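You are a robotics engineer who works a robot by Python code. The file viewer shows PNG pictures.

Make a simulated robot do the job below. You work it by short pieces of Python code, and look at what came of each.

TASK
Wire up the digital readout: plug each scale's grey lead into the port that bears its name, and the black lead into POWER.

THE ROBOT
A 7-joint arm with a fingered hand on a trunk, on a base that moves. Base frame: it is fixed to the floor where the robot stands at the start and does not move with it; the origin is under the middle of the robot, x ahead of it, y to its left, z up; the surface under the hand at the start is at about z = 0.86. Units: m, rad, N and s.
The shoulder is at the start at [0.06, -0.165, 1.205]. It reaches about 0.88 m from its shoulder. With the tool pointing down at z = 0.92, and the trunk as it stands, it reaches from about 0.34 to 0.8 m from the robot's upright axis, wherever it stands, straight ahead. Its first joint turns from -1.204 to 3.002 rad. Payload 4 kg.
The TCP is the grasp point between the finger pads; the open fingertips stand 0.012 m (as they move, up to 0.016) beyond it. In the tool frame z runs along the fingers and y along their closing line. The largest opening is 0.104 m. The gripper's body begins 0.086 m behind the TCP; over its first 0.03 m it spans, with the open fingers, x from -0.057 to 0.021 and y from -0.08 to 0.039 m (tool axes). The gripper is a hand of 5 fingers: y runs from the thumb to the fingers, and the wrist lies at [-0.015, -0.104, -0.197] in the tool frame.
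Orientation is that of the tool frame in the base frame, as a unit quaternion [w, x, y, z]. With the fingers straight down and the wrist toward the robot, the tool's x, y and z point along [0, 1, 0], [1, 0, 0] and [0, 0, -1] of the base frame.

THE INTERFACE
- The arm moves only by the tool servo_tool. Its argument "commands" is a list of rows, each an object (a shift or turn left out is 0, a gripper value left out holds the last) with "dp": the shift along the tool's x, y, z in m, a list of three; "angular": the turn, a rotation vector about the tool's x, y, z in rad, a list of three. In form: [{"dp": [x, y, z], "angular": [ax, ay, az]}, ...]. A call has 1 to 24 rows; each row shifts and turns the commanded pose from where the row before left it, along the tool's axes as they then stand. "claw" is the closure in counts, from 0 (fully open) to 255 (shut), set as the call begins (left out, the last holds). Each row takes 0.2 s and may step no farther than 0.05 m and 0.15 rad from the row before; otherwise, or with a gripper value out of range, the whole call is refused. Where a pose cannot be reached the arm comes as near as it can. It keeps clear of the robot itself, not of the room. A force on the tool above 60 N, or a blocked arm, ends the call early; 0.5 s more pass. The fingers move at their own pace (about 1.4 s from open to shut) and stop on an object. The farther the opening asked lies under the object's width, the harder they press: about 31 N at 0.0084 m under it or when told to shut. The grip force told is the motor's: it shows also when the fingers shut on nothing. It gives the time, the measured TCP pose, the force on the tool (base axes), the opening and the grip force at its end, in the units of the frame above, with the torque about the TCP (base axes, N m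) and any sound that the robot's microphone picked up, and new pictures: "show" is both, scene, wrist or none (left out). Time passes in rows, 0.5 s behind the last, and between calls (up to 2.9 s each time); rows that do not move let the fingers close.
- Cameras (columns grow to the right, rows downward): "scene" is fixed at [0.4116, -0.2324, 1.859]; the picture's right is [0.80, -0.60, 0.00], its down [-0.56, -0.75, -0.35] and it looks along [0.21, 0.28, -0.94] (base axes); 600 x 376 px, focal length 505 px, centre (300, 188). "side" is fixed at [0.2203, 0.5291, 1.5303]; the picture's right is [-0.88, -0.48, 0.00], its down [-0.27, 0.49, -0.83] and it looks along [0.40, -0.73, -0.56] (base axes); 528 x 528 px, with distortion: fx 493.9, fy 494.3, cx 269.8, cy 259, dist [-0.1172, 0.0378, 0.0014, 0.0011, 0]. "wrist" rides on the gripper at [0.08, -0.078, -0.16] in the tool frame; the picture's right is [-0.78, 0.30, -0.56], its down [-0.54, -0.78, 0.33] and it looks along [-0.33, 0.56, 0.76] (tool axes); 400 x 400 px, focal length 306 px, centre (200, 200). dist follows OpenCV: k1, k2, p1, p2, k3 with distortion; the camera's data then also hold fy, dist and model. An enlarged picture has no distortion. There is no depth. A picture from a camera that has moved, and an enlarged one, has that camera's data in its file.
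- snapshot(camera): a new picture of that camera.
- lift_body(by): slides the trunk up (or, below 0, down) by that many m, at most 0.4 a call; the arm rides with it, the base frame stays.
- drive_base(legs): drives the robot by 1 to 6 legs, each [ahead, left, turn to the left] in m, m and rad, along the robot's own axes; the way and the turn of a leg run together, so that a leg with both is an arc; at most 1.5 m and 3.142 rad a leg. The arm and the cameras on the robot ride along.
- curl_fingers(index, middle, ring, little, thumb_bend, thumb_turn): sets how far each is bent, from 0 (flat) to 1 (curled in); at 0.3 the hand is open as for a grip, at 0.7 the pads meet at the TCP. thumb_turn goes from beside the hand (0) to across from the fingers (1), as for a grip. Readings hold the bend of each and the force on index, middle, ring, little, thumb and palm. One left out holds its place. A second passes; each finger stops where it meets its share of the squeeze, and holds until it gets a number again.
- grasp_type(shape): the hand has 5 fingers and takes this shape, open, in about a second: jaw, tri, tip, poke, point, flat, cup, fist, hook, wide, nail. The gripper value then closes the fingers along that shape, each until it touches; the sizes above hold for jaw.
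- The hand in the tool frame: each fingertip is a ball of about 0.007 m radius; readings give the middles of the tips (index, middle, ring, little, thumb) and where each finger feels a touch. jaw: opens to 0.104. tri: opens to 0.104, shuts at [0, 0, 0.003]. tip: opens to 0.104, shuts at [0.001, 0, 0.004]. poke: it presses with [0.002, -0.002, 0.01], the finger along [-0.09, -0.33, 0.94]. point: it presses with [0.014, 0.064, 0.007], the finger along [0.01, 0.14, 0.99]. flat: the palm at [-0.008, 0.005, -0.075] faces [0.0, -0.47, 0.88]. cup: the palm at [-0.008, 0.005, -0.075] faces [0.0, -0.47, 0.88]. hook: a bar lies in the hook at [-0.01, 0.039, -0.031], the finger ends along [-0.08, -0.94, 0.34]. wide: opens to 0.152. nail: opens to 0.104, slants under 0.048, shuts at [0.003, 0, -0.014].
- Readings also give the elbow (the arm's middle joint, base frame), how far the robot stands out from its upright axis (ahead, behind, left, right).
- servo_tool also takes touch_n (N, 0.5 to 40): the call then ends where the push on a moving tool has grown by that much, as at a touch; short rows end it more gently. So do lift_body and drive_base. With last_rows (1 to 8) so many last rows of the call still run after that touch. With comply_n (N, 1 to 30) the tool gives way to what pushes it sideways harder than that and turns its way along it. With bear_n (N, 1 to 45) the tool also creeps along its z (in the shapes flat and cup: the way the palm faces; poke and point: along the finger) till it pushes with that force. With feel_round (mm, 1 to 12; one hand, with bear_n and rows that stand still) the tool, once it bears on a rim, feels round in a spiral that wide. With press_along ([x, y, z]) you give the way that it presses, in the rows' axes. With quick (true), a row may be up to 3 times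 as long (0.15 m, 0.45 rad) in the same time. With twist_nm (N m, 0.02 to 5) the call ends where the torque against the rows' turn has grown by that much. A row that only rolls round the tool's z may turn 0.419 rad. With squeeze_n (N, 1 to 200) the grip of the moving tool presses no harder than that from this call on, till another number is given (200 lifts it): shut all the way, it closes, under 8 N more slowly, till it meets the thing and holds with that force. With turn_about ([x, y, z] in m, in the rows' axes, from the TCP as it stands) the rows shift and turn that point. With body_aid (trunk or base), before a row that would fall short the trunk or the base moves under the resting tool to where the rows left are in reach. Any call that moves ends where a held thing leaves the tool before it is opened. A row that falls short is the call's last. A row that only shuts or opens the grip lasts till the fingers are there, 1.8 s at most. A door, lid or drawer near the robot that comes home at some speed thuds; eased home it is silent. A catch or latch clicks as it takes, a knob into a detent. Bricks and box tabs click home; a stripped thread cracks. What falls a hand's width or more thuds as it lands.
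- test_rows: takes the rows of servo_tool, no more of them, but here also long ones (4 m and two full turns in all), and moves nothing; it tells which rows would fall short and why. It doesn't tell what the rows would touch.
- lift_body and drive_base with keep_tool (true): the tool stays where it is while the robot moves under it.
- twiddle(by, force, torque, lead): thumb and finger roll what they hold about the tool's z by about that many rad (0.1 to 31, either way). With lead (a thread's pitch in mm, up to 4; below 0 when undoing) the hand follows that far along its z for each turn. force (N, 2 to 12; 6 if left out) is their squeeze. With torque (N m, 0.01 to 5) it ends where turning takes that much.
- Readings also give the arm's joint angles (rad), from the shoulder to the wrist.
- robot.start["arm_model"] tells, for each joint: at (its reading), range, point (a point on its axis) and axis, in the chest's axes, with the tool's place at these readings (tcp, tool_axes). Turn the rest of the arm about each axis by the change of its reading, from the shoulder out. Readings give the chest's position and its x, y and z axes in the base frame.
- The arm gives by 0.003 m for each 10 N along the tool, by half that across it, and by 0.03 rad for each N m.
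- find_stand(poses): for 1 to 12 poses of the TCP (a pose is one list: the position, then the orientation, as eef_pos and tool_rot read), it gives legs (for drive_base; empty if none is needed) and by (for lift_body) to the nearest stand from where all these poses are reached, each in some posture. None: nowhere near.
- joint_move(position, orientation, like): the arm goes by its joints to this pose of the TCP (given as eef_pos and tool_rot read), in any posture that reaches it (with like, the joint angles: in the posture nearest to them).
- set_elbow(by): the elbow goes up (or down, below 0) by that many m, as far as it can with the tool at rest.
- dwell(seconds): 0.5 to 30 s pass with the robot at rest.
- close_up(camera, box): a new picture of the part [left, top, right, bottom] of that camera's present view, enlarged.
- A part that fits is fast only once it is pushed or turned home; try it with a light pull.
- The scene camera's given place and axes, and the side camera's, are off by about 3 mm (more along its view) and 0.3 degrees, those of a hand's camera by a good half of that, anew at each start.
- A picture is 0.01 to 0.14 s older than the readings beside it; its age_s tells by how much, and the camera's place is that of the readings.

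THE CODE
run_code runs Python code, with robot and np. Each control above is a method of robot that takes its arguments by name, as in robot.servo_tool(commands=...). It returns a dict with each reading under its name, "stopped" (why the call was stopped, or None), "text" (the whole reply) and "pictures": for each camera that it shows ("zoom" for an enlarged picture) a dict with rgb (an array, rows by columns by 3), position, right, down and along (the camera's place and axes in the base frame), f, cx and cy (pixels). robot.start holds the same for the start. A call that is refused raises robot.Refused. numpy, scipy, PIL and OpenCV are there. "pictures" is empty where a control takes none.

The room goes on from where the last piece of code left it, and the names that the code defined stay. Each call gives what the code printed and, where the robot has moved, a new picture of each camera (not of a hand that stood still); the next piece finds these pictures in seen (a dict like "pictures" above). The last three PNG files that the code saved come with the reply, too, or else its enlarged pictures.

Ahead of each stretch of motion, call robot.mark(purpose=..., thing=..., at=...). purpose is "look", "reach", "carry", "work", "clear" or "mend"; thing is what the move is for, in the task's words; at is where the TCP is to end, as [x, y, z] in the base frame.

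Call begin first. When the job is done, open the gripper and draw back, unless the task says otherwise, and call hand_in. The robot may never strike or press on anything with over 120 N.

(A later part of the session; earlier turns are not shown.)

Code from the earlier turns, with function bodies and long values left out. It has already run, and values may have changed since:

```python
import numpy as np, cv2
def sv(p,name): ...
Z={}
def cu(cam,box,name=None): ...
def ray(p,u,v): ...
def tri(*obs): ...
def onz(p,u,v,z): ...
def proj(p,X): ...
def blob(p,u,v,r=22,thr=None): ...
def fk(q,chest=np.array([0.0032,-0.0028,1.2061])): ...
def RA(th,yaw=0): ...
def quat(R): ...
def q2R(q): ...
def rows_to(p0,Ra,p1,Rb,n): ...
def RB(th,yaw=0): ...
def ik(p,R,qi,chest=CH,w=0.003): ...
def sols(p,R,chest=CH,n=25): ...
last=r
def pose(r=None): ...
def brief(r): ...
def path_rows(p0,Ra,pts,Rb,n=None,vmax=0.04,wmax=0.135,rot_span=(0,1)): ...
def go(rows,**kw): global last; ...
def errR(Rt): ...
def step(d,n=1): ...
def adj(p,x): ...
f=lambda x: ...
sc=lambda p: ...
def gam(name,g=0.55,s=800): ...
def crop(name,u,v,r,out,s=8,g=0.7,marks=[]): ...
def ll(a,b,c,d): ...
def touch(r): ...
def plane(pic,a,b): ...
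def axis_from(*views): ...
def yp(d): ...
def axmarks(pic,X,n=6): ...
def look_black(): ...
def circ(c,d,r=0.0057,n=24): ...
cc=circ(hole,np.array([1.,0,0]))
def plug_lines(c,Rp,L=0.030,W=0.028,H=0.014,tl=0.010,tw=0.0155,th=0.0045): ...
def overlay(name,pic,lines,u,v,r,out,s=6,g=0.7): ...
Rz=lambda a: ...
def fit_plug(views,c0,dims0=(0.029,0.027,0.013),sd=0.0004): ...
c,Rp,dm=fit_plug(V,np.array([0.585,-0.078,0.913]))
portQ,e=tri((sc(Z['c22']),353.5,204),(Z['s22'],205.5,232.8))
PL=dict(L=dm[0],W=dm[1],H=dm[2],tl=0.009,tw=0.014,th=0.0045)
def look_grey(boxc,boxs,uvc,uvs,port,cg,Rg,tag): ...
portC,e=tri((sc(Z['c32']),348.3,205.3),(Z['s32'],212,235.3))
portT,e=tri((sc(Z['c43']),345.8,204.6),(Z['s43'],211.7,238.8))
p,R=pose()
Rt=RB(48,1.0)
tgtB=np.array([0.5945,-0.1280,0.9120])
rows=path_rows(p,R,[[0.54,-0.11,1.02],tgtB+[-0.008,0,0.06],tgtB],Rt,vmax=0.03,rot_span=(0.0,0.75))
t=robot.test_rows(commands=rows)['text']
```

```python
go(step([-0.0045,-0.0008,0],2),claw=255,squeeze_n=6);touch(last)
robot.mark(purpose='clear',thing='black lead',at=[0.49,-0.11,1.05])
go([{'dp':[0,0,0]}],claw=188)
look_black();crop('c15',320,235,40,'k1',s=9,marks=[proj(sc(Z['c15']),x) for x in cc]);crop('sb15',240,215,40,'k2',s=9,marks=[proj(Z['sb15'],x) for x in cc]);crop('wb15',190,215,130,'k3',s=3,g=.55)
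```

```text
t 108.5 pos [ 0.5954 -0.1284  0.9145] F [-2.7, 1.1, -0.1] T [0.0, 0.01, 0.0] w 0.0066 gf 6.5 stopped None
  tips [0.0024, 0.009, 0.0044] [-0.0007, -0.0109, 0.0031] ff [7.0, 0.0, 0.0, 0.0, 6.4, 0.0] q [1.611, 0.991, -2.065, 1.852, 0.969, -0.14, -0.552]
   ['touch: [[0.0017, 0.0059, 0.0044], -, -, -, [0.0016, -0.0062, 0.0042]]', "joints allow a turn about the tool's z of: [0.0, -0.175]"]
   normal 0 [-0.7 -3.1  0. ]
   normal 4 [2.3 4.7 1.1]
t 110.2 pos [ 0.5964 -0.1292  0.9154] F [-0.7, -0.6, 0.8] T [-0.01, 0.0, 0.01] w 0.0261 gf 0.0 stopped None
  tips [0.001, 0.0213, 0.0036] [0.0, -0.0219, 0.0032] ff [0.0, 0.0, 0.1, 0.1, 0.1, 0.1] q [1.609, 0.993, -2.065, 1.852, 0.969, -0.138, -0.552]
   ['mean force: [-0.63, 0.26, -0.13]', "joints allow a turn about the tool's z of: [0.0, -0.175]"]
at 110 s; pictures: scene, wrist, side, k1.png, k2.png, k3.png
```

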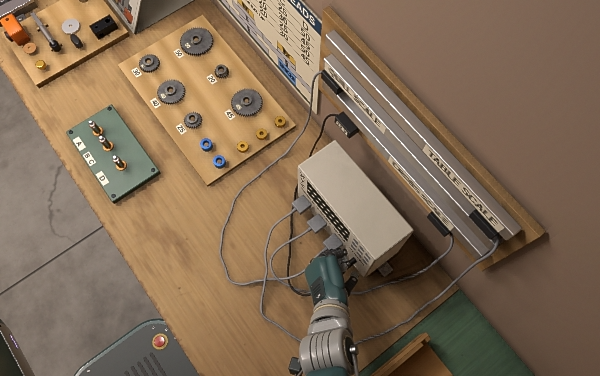

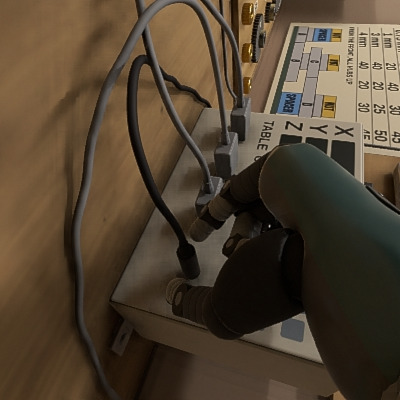

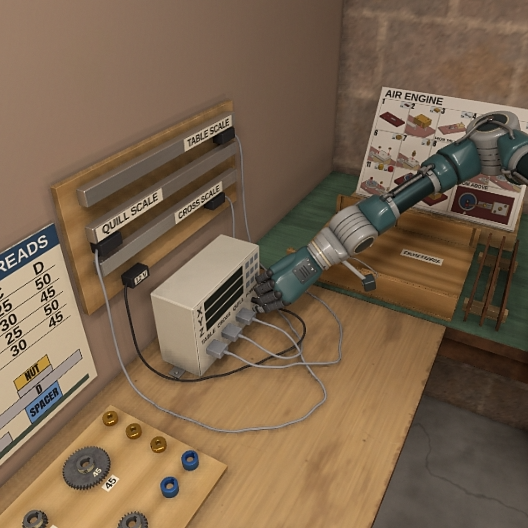

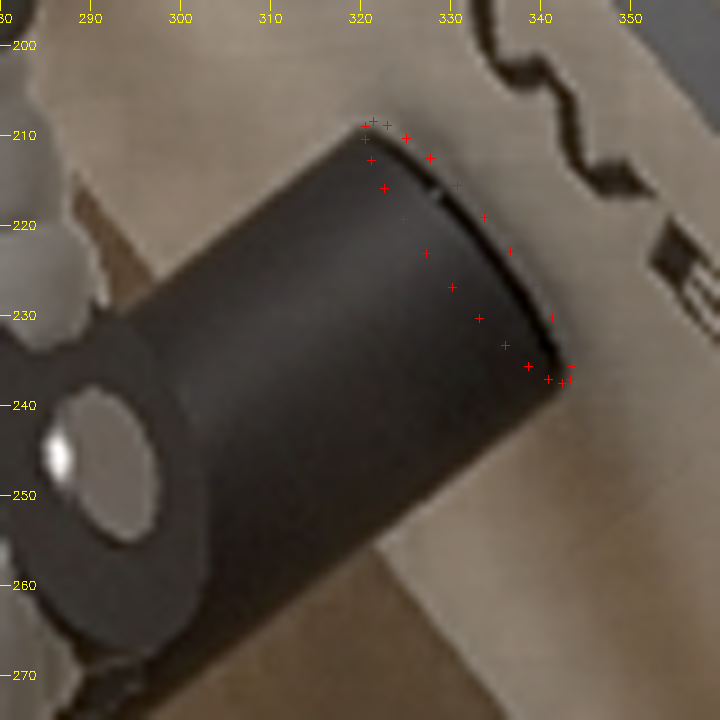

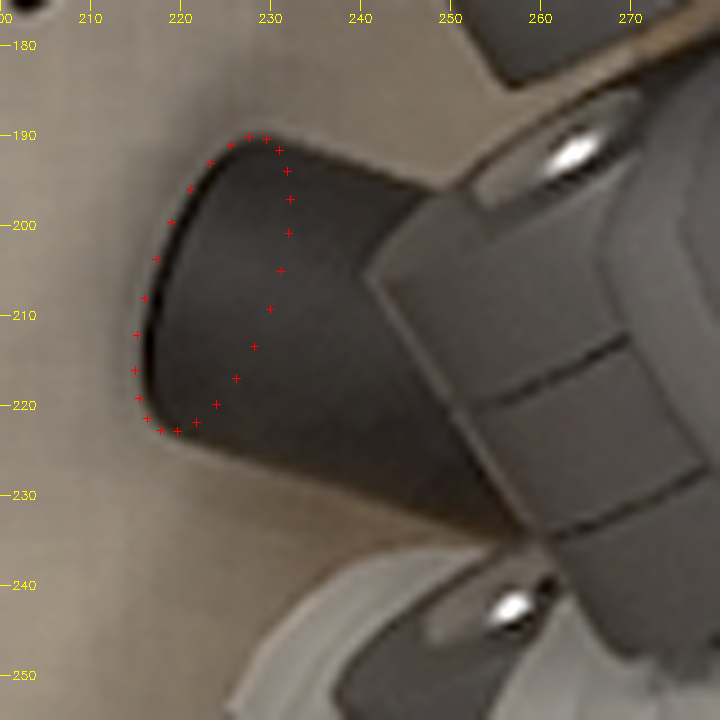

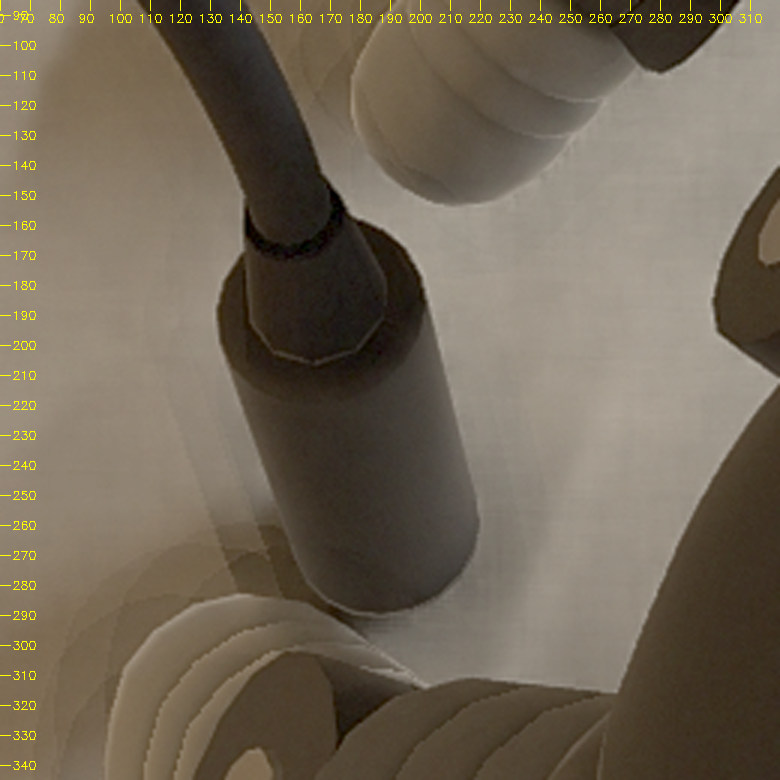

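```python
p,R=pose()
rows=path_rows(p,R,[p+[-0.012,-0.002,0.05],[0.53,-0.13,1.02],[0.48,-0.13,1.08]],RB(42,0),vmax=0.035,rot_span=(0.4,1))
t=robot.test_rows(commands=rows)['text'];print(len(rows),t)
robot.mark(purpose='clear',thing='black lead',at=[0.48,-0.13,1.08])
if t.startswith('every'):
    go(rows[:3]);go(rows[3:],claw=0)
cu('side',[190,275,290,375],'sF');cu('scene',[270,185,390,290],'cF');gam('sF',g=.8,s=900);gam('cF',g=.8,s=1000)
```

```text
9 every row is in reach
fingertips at the last pose, as now bent (base frame): [[0.482, -0.108, 1.075], [0.454, -0.132, 1.12], [0.461, -0.136, 1.137], [0.466, -0.137, 1.151], [0.482, -0.151, 1.077]]
t 111.3 pos [ 0.5736 -0.1313  0.9612] F [0.1, 0.4, -0.7] T [0.01, -0.01, 0.02] w 0.0261 gf 0.1 stopped None
  tips [0.001, 0.0213, 0.0036] [0.0, -0.0219, 0.0032] ff [0.1, 0.0, 0.0, 0.0, 0.0, 0.1] q [1.778, 1.059, -2.138, 1.981, 1.051, -0.199, -0.572]
   ["joints allow a turn about the tool's z of: [2.967, 0.0]"]
t 113.0 pos [ 0.4793 -0.1316  1.0808] F [-0.7, 0.0, 0.4] T [0.04, -0.01, 0.01] w 0.0978 gf 0.0 stopped None
  tips [0.0003, 0.0585, 0.0017] [0.0, -0.0596, 0.0009] ff [0.0, 0.0, 0.0, 0.0, 0.0, 0.1] q [2.161, 1.278, -2.093, 2.3, 1.536, -0.578, -0.752]
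   ["joints allow a turn about the tool's z of: [0.698, -3.84]"]
at 113 s; pictures: scene, wrist, side, sF.png, cF.png
```

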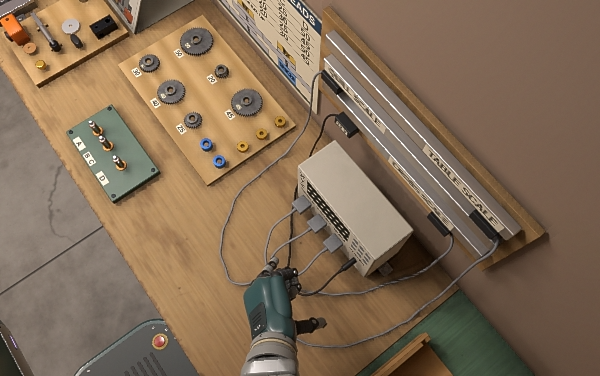

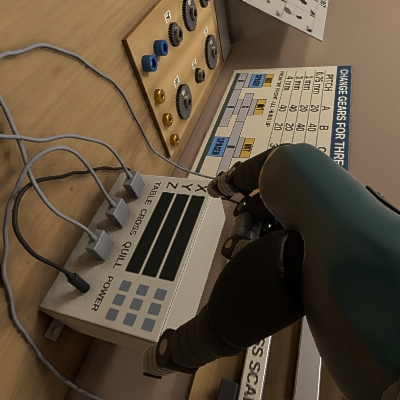

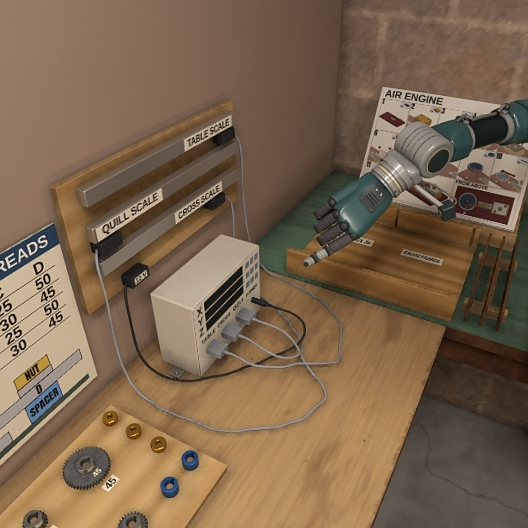

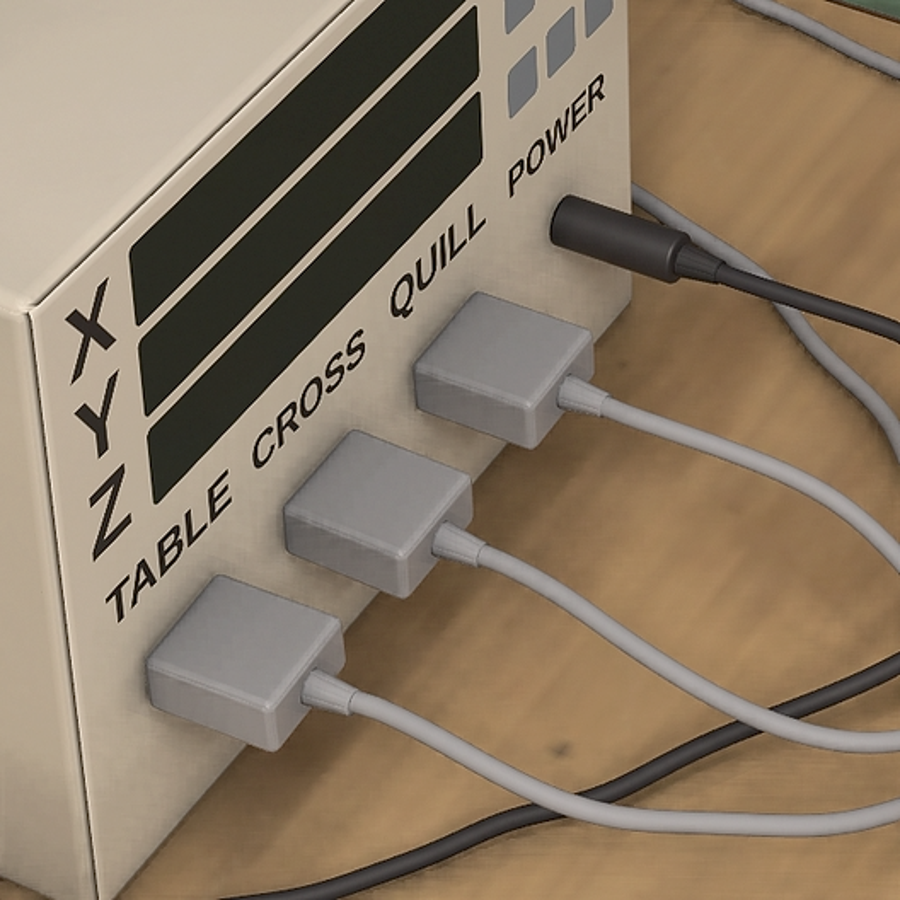

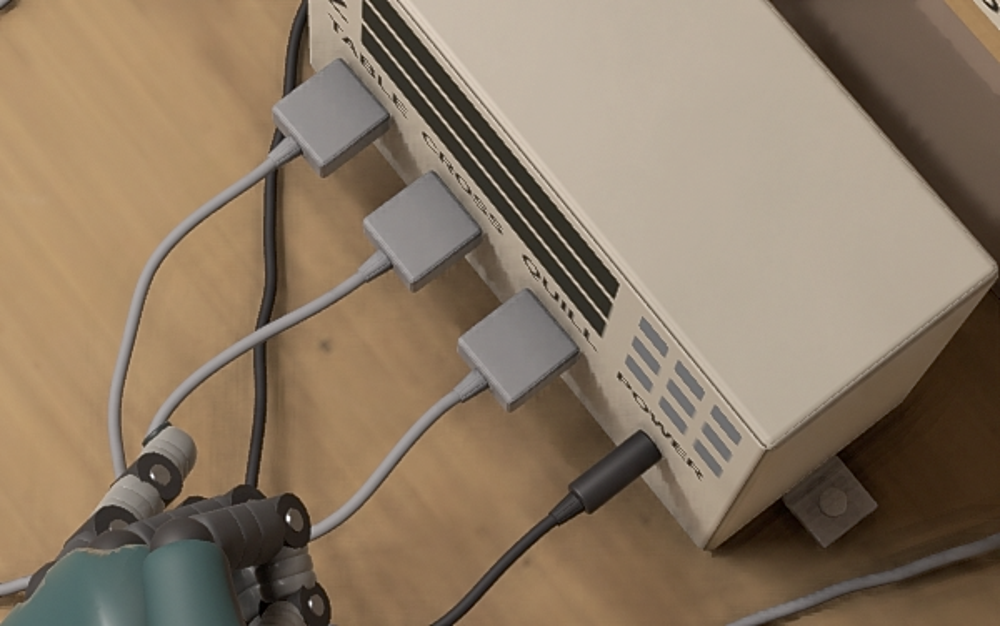

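```python
cu('scene',[250,166,350,229],'cT');cu('scene',[265,185,365,248],'cC');cu('scene',[280,205,380,268],'cQ')
for nm,pt,o in (('cT',portT,'k1'),('cC',portC,'k2'),('cQ',portQ,'k3')):
    overlay(nm,sc(Z[nm]),plug_lines(pt-[dm[0]/2,0,0],np.eye(3),**PL),335,215,60,o,s=6)
```

```text
at 116 s; pictures: k1.png, k2.png, k3.png
```

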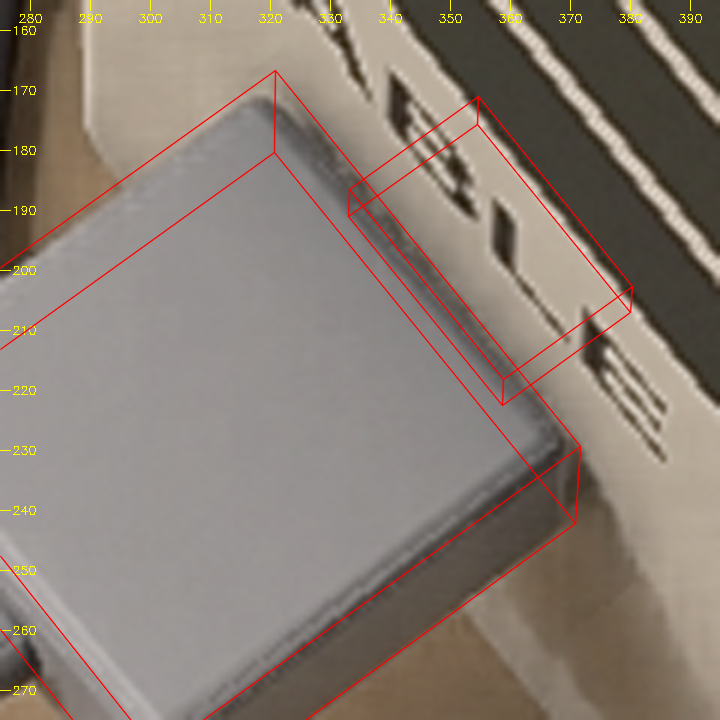

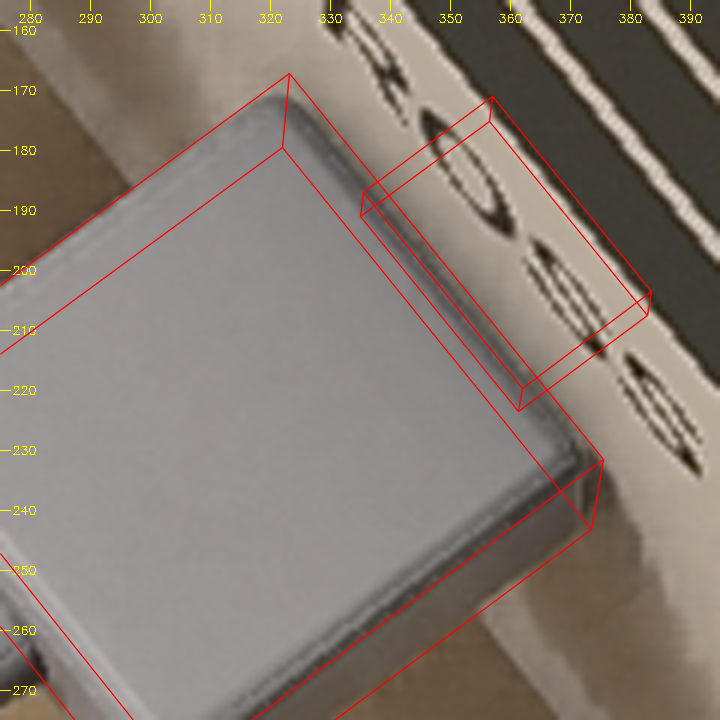

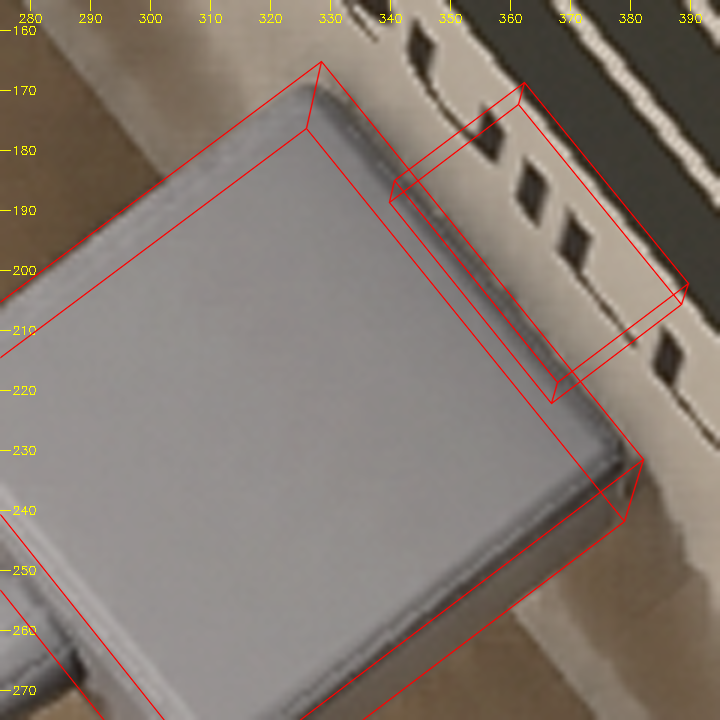

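Request:
hand_in()

```text
Handed in.
```

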